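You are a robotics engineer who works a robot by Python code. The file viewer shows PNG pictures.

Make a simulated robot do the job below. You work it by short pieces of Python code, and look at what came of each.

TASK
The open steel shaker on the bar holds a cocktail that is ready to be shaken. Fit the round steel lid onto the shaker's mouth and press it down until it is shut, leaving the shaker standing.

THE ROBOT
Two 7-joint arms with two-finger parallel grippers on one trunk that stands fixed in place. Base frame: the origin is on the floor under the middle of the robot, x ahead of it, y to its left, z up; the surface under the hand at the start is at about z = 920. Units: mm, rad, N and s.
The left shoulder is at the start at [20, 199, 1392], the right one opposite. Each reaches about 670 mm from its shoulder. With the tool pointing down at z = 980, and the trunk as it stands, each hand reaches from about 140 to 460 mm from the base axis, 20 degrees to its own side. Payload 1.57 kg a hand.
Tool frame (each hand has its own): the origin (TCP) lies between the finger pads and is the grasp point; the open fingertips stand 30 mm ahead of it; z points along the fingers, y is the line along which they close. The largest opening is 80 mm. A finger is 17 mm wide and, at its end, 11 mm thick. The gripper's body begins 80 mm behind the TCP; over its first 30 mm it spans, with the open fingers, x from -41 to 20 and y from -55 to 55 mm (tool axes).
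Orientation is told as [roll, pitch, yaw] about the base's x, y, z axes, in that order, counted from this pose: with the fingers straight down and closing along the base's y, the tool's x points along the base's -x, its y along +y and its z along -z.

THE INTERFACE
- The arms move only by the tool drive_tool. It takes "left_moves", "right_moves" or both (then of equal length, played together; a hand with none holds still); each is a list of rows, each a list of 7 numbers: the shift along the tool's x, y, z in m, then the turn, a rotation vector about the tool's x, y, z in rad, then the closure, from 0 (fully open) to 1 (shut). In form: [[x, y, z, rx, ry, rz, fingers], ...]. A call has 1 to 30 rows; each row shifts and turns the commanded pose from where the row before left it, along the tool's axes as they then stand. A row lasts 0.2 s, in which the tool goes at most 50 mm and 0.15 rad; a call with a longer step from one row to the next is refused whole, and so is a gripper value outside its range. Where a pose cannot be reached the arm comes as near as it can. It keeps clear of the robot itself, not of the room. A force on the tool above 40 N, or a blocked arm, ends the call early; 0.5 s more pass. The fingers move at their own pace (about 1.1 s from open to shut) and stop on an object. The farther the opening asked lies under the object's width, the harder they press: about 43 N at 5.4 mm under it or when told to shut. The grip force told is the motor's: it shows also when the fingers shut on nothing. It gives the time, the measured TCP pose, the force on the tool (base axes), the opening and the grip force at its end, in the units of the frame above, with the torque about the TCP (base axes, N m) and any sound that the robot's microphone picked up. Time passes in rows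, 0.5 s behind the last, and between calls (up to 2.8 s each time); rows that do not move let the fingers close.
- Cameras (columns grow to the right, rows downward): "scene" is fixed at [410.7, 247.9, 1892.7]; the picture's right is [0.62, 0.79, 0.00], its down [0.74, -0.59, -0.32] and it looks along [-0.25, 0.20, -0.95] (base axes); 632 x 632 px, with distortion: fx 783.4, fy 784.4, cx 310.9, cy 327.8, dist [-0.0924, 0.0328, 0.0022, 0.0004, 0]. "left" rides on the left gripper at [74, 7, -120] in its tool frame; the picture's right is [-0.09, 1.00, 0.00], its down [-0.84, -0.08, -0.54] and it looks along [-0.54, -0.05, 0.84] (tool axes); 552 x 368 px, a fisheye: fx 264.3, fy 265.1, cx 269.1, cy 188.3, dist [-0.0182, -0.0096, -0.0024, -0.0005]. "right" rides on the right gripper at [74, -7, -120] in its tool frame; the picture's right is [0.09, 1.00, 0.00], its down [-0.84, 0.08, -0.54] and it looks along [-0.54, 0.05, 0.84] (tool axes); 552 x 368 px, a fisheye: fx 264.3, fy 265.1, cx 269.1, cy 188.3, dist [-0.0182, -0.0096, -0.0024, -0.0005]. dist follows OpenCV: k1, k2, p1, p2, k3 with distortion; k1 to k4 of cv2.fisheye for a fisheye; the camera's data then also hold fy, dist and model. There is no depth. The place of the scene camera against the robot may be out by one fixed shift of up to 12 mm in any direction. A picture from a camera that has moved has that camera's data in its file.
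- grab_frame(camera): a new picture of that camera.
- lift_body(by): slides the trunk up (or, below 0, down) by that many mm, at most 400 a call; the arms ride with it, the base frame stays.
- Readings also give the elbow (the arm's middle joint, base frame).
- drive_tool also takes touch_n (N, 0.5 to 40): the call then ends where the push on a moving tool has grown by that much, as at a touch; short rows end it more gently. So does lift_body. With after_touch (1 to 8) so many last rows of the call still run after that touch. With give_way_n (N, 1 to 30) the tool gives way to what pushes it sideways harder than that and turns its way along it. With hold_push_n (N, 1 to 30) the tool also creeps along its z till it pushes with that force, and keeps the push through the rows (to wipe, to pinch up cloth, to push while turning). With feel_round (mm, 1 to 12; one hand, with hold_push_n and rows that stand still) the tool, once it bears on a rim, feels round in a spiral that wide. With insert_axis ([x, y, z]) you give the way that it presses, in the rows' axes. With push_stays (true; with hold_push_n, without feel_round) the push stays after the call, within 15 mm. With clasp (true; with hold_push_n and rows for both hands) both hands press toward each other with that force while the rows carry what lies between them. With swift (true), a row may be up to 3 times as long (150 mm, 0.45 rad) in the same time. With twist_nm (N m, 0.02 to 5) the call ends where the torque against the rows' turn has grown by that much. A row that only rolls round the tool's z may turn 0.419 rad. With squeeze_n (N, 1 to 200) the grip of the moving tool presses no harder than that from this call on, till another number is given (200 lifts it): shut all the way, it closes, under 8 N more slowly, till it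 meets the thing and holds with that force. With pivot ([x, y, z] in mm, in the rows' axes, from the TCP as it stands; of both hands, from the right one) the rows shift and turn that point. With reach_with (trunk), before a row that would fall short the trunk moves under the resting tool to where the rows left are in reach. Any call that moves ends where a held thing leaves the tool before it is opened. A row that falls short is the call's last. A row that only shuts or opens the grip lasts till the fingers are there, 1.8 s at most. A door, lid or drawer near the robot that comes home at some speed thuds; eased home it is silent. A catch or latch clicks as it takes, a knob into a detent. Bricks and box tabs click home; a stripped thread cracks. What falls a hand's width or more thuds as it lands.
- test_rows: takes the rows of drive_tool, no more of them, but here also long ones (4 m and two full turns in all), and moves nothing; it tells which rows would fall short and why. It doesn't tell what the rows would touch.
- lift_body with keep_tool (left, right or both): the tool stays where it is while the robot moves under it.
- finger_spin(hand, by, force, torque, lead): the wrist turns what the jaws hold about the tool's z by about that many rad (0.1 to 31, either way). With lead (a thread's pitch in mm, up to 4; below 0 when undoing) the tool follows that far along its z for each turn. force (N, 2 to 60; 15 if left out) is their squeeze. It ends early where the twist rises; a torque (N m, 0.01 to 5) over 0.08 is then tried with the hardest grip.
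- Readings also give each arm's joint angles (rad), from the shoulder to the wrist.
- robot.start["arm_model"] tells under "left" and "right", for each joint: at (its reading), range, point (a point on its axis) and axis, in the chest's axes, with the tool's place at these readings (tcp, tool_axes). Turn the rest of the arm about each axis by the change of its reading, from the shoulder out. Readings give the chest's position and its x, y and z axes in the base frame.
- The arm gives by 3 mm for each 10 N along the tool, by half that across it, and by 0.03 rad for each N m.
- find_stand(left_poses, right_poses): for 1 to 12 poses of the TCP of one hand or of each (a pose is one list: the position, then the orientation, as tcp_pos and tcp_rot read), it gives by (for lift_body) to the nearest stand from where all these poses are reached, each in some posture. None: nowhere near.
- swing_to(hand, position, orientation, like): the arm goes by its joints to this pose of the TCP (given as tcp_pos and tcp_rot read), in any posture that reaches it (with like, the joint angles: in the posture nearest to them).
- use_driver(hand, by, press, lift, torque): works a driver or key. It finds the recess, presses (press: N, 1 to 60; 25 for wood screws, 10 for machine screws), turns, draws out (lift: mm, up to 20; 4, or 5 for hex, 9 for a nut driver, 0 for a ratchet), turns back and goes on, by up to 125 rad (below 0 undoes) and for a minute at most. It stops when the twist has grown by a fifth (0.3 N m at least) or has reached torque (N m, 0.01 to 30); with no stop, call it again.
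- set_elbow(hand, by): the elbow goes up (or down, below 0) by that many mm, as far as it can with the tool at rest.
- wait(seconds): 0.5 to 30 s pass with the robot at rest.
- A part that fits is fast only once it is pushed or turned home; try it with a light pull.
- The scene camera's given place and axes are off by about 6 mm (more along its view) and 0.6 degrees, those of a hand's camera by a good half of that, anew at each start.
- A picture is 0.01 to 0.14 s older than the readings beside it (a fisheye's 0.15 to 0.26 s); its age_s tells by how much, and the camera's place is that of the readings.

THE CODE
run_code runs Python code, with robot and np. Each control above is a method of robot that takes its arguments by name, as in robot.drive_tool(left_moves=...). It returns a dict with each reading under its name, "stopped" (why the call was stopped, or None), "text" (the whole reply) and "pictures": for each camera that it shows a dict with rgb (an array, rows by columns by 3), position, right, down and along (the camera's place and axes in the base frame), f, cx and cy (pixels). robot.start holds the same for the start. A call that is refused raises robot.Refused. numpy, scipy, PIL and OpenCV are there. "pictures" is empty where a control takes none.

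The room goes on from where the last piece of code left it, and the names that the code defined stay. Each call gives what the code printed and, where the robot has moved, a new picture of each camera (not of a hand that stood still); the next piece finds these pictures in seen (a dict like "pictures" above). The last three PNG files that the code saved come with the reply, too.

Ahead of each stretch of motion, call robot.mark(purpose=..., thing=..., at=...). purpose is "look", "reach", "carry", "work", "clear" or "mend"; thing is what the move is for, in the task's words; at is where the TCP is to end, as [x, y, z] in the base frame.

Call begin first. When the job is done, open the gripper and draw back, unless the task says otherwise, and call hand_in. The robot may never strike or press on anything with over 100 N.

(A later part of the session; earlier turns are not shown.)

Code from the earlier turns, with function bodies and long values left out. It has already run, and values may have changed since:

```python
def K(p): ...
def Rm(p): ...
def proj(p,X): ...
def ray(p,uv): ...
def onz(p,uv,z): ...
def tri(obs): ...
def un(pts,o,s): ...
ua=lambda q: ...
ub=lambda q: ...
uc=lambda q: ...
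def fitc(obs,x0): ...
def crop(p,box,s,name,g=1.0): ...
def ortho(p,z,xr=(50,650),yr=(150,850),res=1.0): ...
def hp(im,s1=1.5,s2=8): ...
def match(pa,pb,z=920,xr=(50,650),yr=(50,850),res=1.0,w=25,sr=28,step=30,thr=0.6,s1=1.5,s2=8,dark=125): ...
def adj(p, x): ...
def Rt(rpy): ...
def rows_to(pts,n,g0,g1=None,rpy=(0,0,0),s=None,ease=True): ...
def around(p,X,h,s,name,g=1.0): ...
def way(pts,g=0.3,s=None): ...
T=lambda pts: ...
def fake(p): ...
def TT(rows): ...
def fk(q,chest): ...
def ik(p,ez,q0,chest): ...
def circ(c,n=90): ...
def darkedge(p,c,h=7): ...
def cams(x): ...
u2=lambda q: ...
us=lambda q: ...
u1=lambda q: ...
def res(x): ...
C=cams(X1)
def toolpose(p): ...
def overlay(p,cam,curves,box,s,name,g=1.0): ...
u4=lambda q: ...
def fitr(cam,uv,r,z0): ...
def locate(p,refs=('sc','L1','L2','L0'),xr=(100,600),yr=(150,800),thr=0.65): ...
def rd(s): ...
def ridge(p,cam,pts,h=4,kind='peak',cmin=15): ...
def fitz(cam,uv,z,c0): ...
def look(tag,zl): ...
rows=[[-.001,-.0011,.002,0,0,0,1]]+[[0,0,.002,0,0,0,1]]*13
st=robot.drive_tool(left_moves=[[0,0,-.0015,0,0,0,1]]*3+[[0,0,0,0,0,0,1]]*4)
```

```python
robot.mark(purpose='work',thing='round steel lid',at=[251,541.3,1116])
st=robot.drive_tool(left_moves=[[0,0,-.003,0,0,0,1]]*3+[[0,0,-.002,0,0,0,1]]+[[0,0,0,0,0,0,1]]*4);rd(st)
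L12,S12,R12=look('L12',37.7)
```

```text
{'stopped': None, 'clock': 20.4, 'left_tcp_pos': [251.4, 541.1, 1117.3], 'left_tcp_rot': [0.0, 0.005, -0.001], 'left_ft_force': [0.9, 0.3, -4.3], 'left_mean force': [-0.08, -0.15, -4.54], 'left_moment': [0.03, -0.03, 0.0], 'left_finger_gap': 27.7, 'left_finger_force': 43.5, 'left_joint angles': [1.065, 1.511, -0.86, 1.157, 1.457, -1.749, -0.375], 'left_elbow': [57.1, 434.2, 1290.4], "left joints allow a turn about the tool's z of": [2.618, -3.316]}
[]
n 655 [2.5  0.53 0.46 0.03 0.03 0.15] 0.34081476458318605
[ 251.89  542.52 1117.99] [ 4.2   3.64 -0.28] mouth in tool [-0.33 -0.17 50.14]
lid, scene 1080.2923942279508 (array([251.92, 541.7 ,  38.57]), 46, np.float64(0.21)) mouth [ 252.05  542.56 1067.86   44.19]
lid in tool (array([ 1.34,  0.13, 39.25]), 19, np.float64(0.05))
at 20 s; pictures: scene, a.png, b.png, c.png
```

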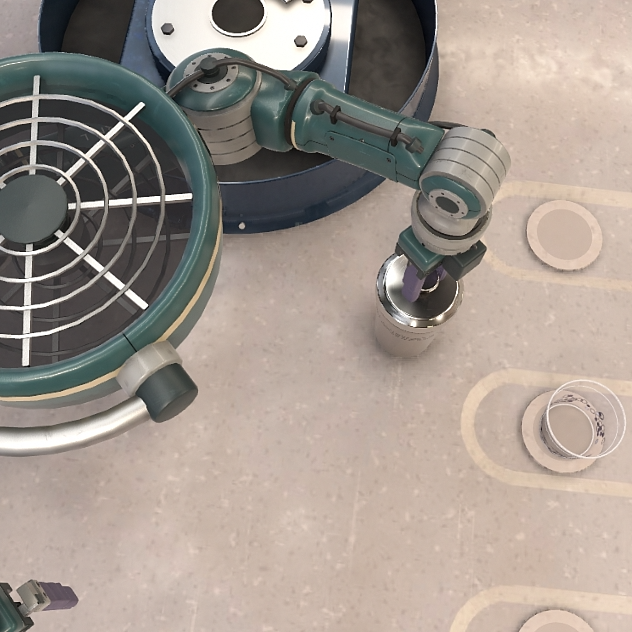

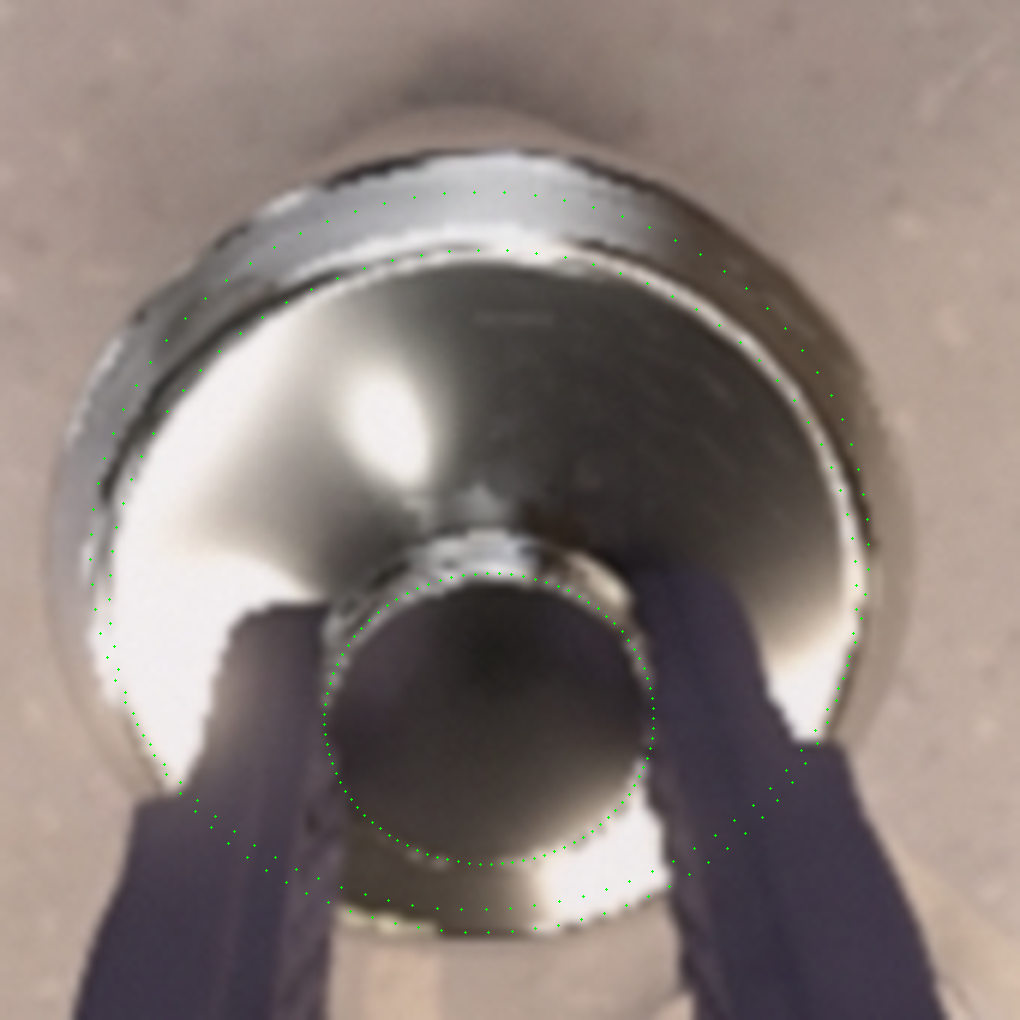

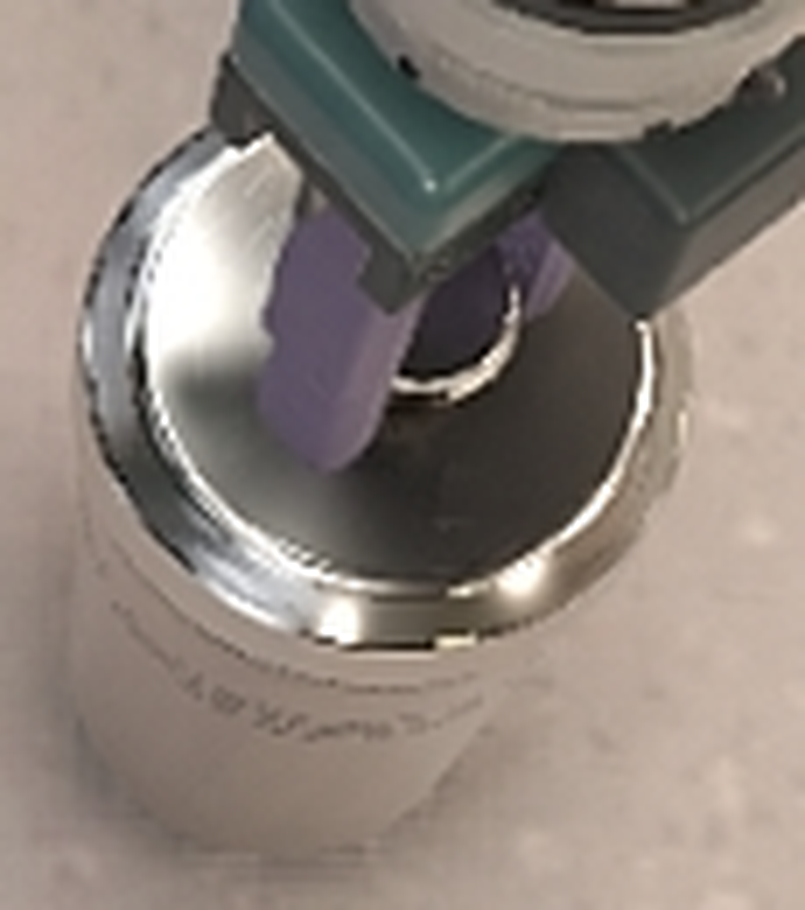

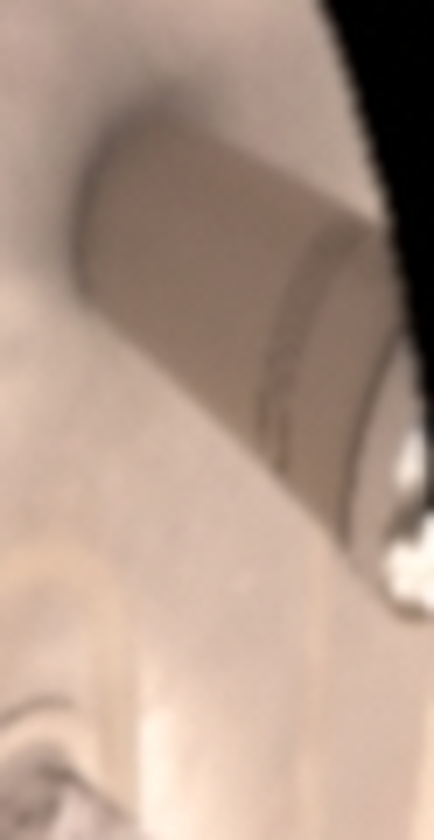

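```python
robot.mark(purpose='carry',thing='steel shaker',at=[251.4,541.1,1113])
st=robot.drive_tool(left_moves=[[0,0,.0015,0,0,0,1]]*4+[[0,0,0,0,0,0,1]]*2);rd(st)
p=np.array(st['left_tcp_pos'])
out=[[0,0,0,0,0,0,0.35]]+rows_to([[p[0],p[1],1160],[265,520,1165],[300,440,1160]],10,0.35,0.0,rpy=None)
print(robot.test_rows(left_moves=out)['text'])
q=p.copy()
for r in out:
    q=q+Rt(st['left_tcp_rot'])@np.array(r[:3])*1000;print((q-p).round(1),round(80*(1-r[6])))
```

```text
{'stopped': None, 'clock': 21.7, 'left_tcp_pos': [250.1, 541.0, 1113.3], 'left_tcp_rot': [-0.002, 0.004, -0.001], 'left_ft_force': [-1.2, -1.9, 4.7], 'left_mean force': [-0.82, -1.48, 4.59], 'left_moment': [-0.08, -0.03, -0.04], 'left_finger_gap': 27.7, 'left_finger_force': 42.9, 'left_joint angles': [1.052, 1.515, -0.866, 1.157, 1.47, -1.733, -0.375], 'left_elbow': [56.6, 436.9, 1289.5], "left joints allow a turn about the tool's z of": [2.618, -3.316]}
[]
every row is in reach
[0. 0. 0.] 52
[ 0.  -0.1  3.8] 55
[ 0.5 -0.7 13.3] 58
[ 2.1 -3.3 24.7] 60
[ 5.8 -9.5 35.2] 63
[ 11.8 -20.5  42.7] 66
[ 20.2 -36.8  46.9] 69
[ 30.  -57.   48.2] 72
[ 39.6 -77.9  47.9] 74
[ 47.  -94.4  47.1] 77
[  49.9 -101.    46.7] 80
at 22 s; pictures: scene
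```

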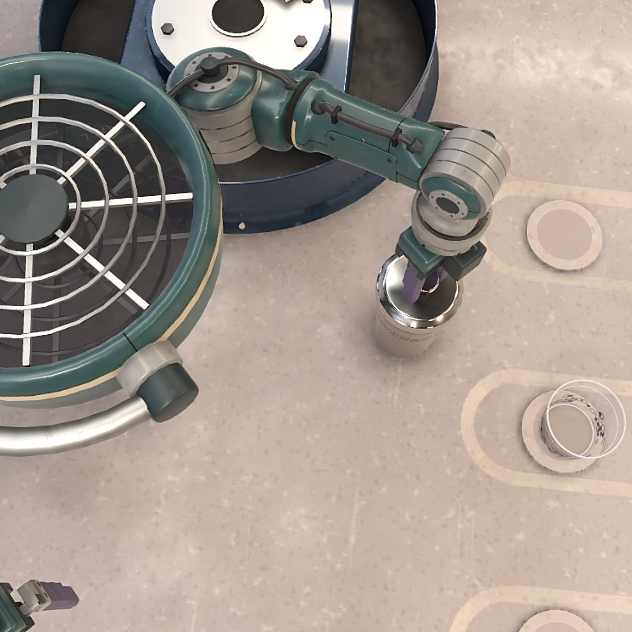

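```python
robot.mark(purpose='clear',thing='round steel lid',at=[300,440,1160])
st=robot.drive_tool(left_moves=out);rd(st)
L=robot.grab_frame(camera='left')['pictures']['left'];Sx=robot.grab_frame(camera='scene')['pictures']['scene']
cam=locate(L,xr=(50,600),yr=(150,900))
c=fitz(C['sc'],ridge(Sx,C['sc'],circ([251,542,1077.4,39]),3.5,cmin=40),1077.4,[252,542,40]);print(c)
u,v=np.round(proj(cam,[251,542,1050])[0]).astype(int)
overlay(L,cam,[circ([c[0][0],c[0][1],1077.4,39.4])],(u-90,max(0,v-80),u+90,max(0,v-80)+160),6,'a.png')
crop(Sx,(365,235,480,365),7,'b.png')
```

```text
{'stopped': None, 'clock': 25.2, 'left_tcp_pos': [302.8, 440.1, 1156.1], 'left_tcp_rot': [0.0, -0.004, 0.003], 'left_ft_force': [-0.6, -1.9, -0.5], 'left_moment': [0.01, 0.0, 0.03], 'left_finger_gap': 79.8, 'left_finger_force': 0.1, 'left_joint angles': [1.176, 1.326, -0.756, 1.461, 1.419, -1.983, 0.066], 'left_elbow': [97.1, 427.3, 1281.7], "left joints allow a turn about the tool's z of": [2.967, -2.793]}
[]
n 732 [ 1.51 -0.65 -0.12 -0.11  0.17  0.12] 0.29106275284924266
(array([252.04, 541.52,  40.48]), 1, np.float64(0.0))
at 25 s; pictures: scene, left, a.png, b.png
```

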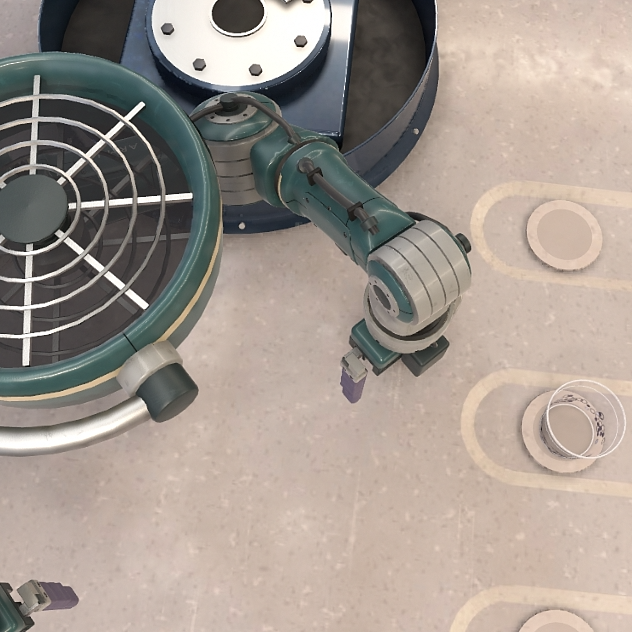

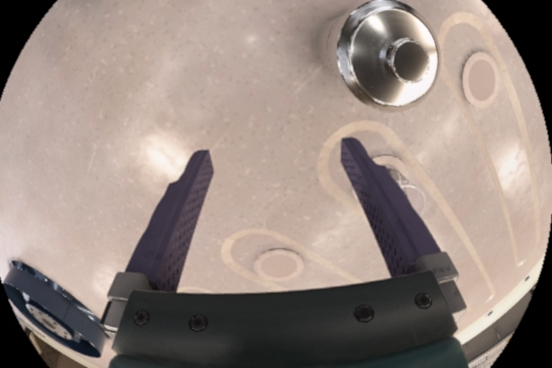

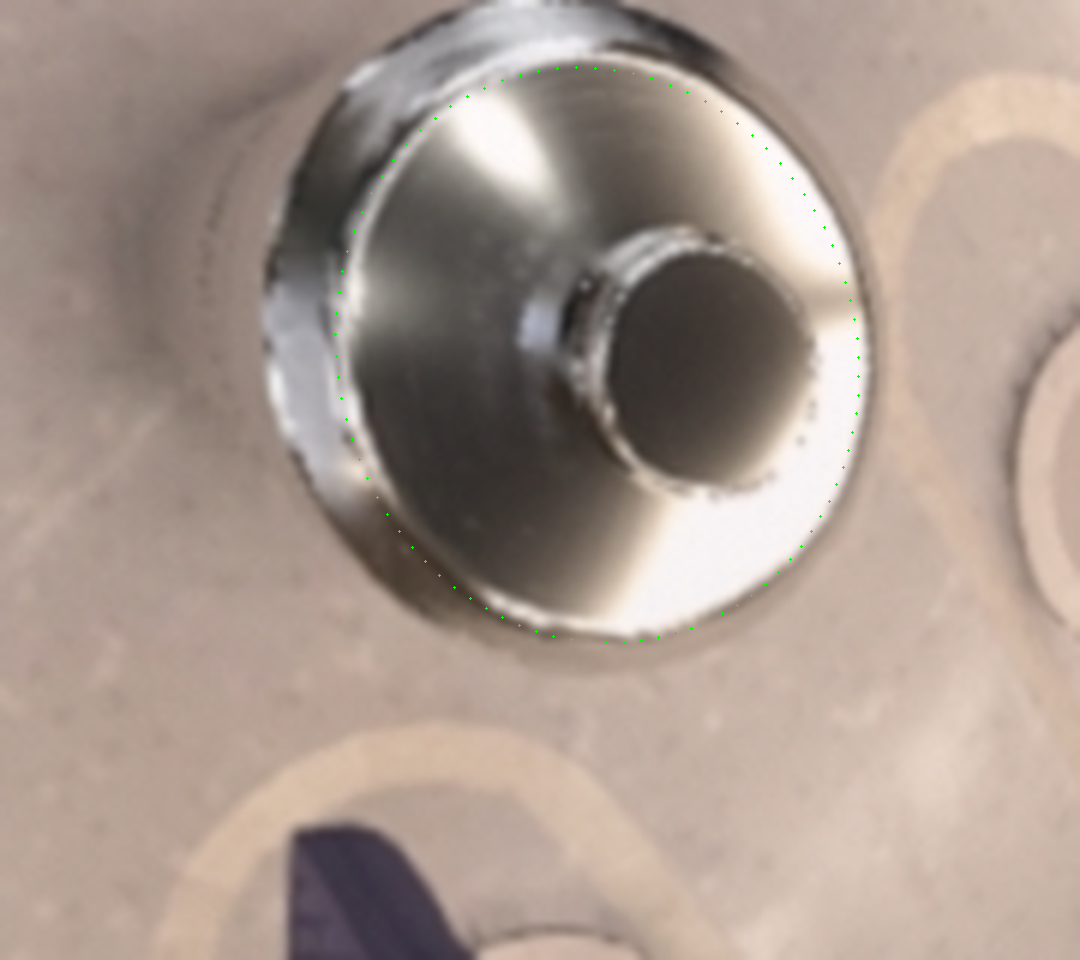

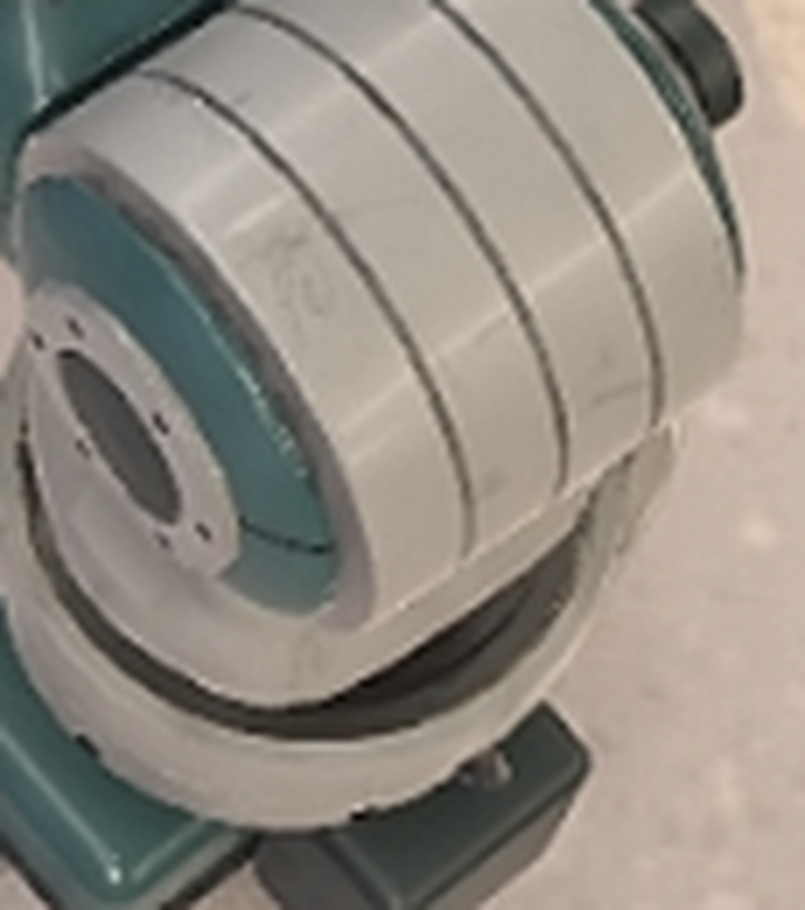

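Request:
hand_in()

```text
Handed in.
```

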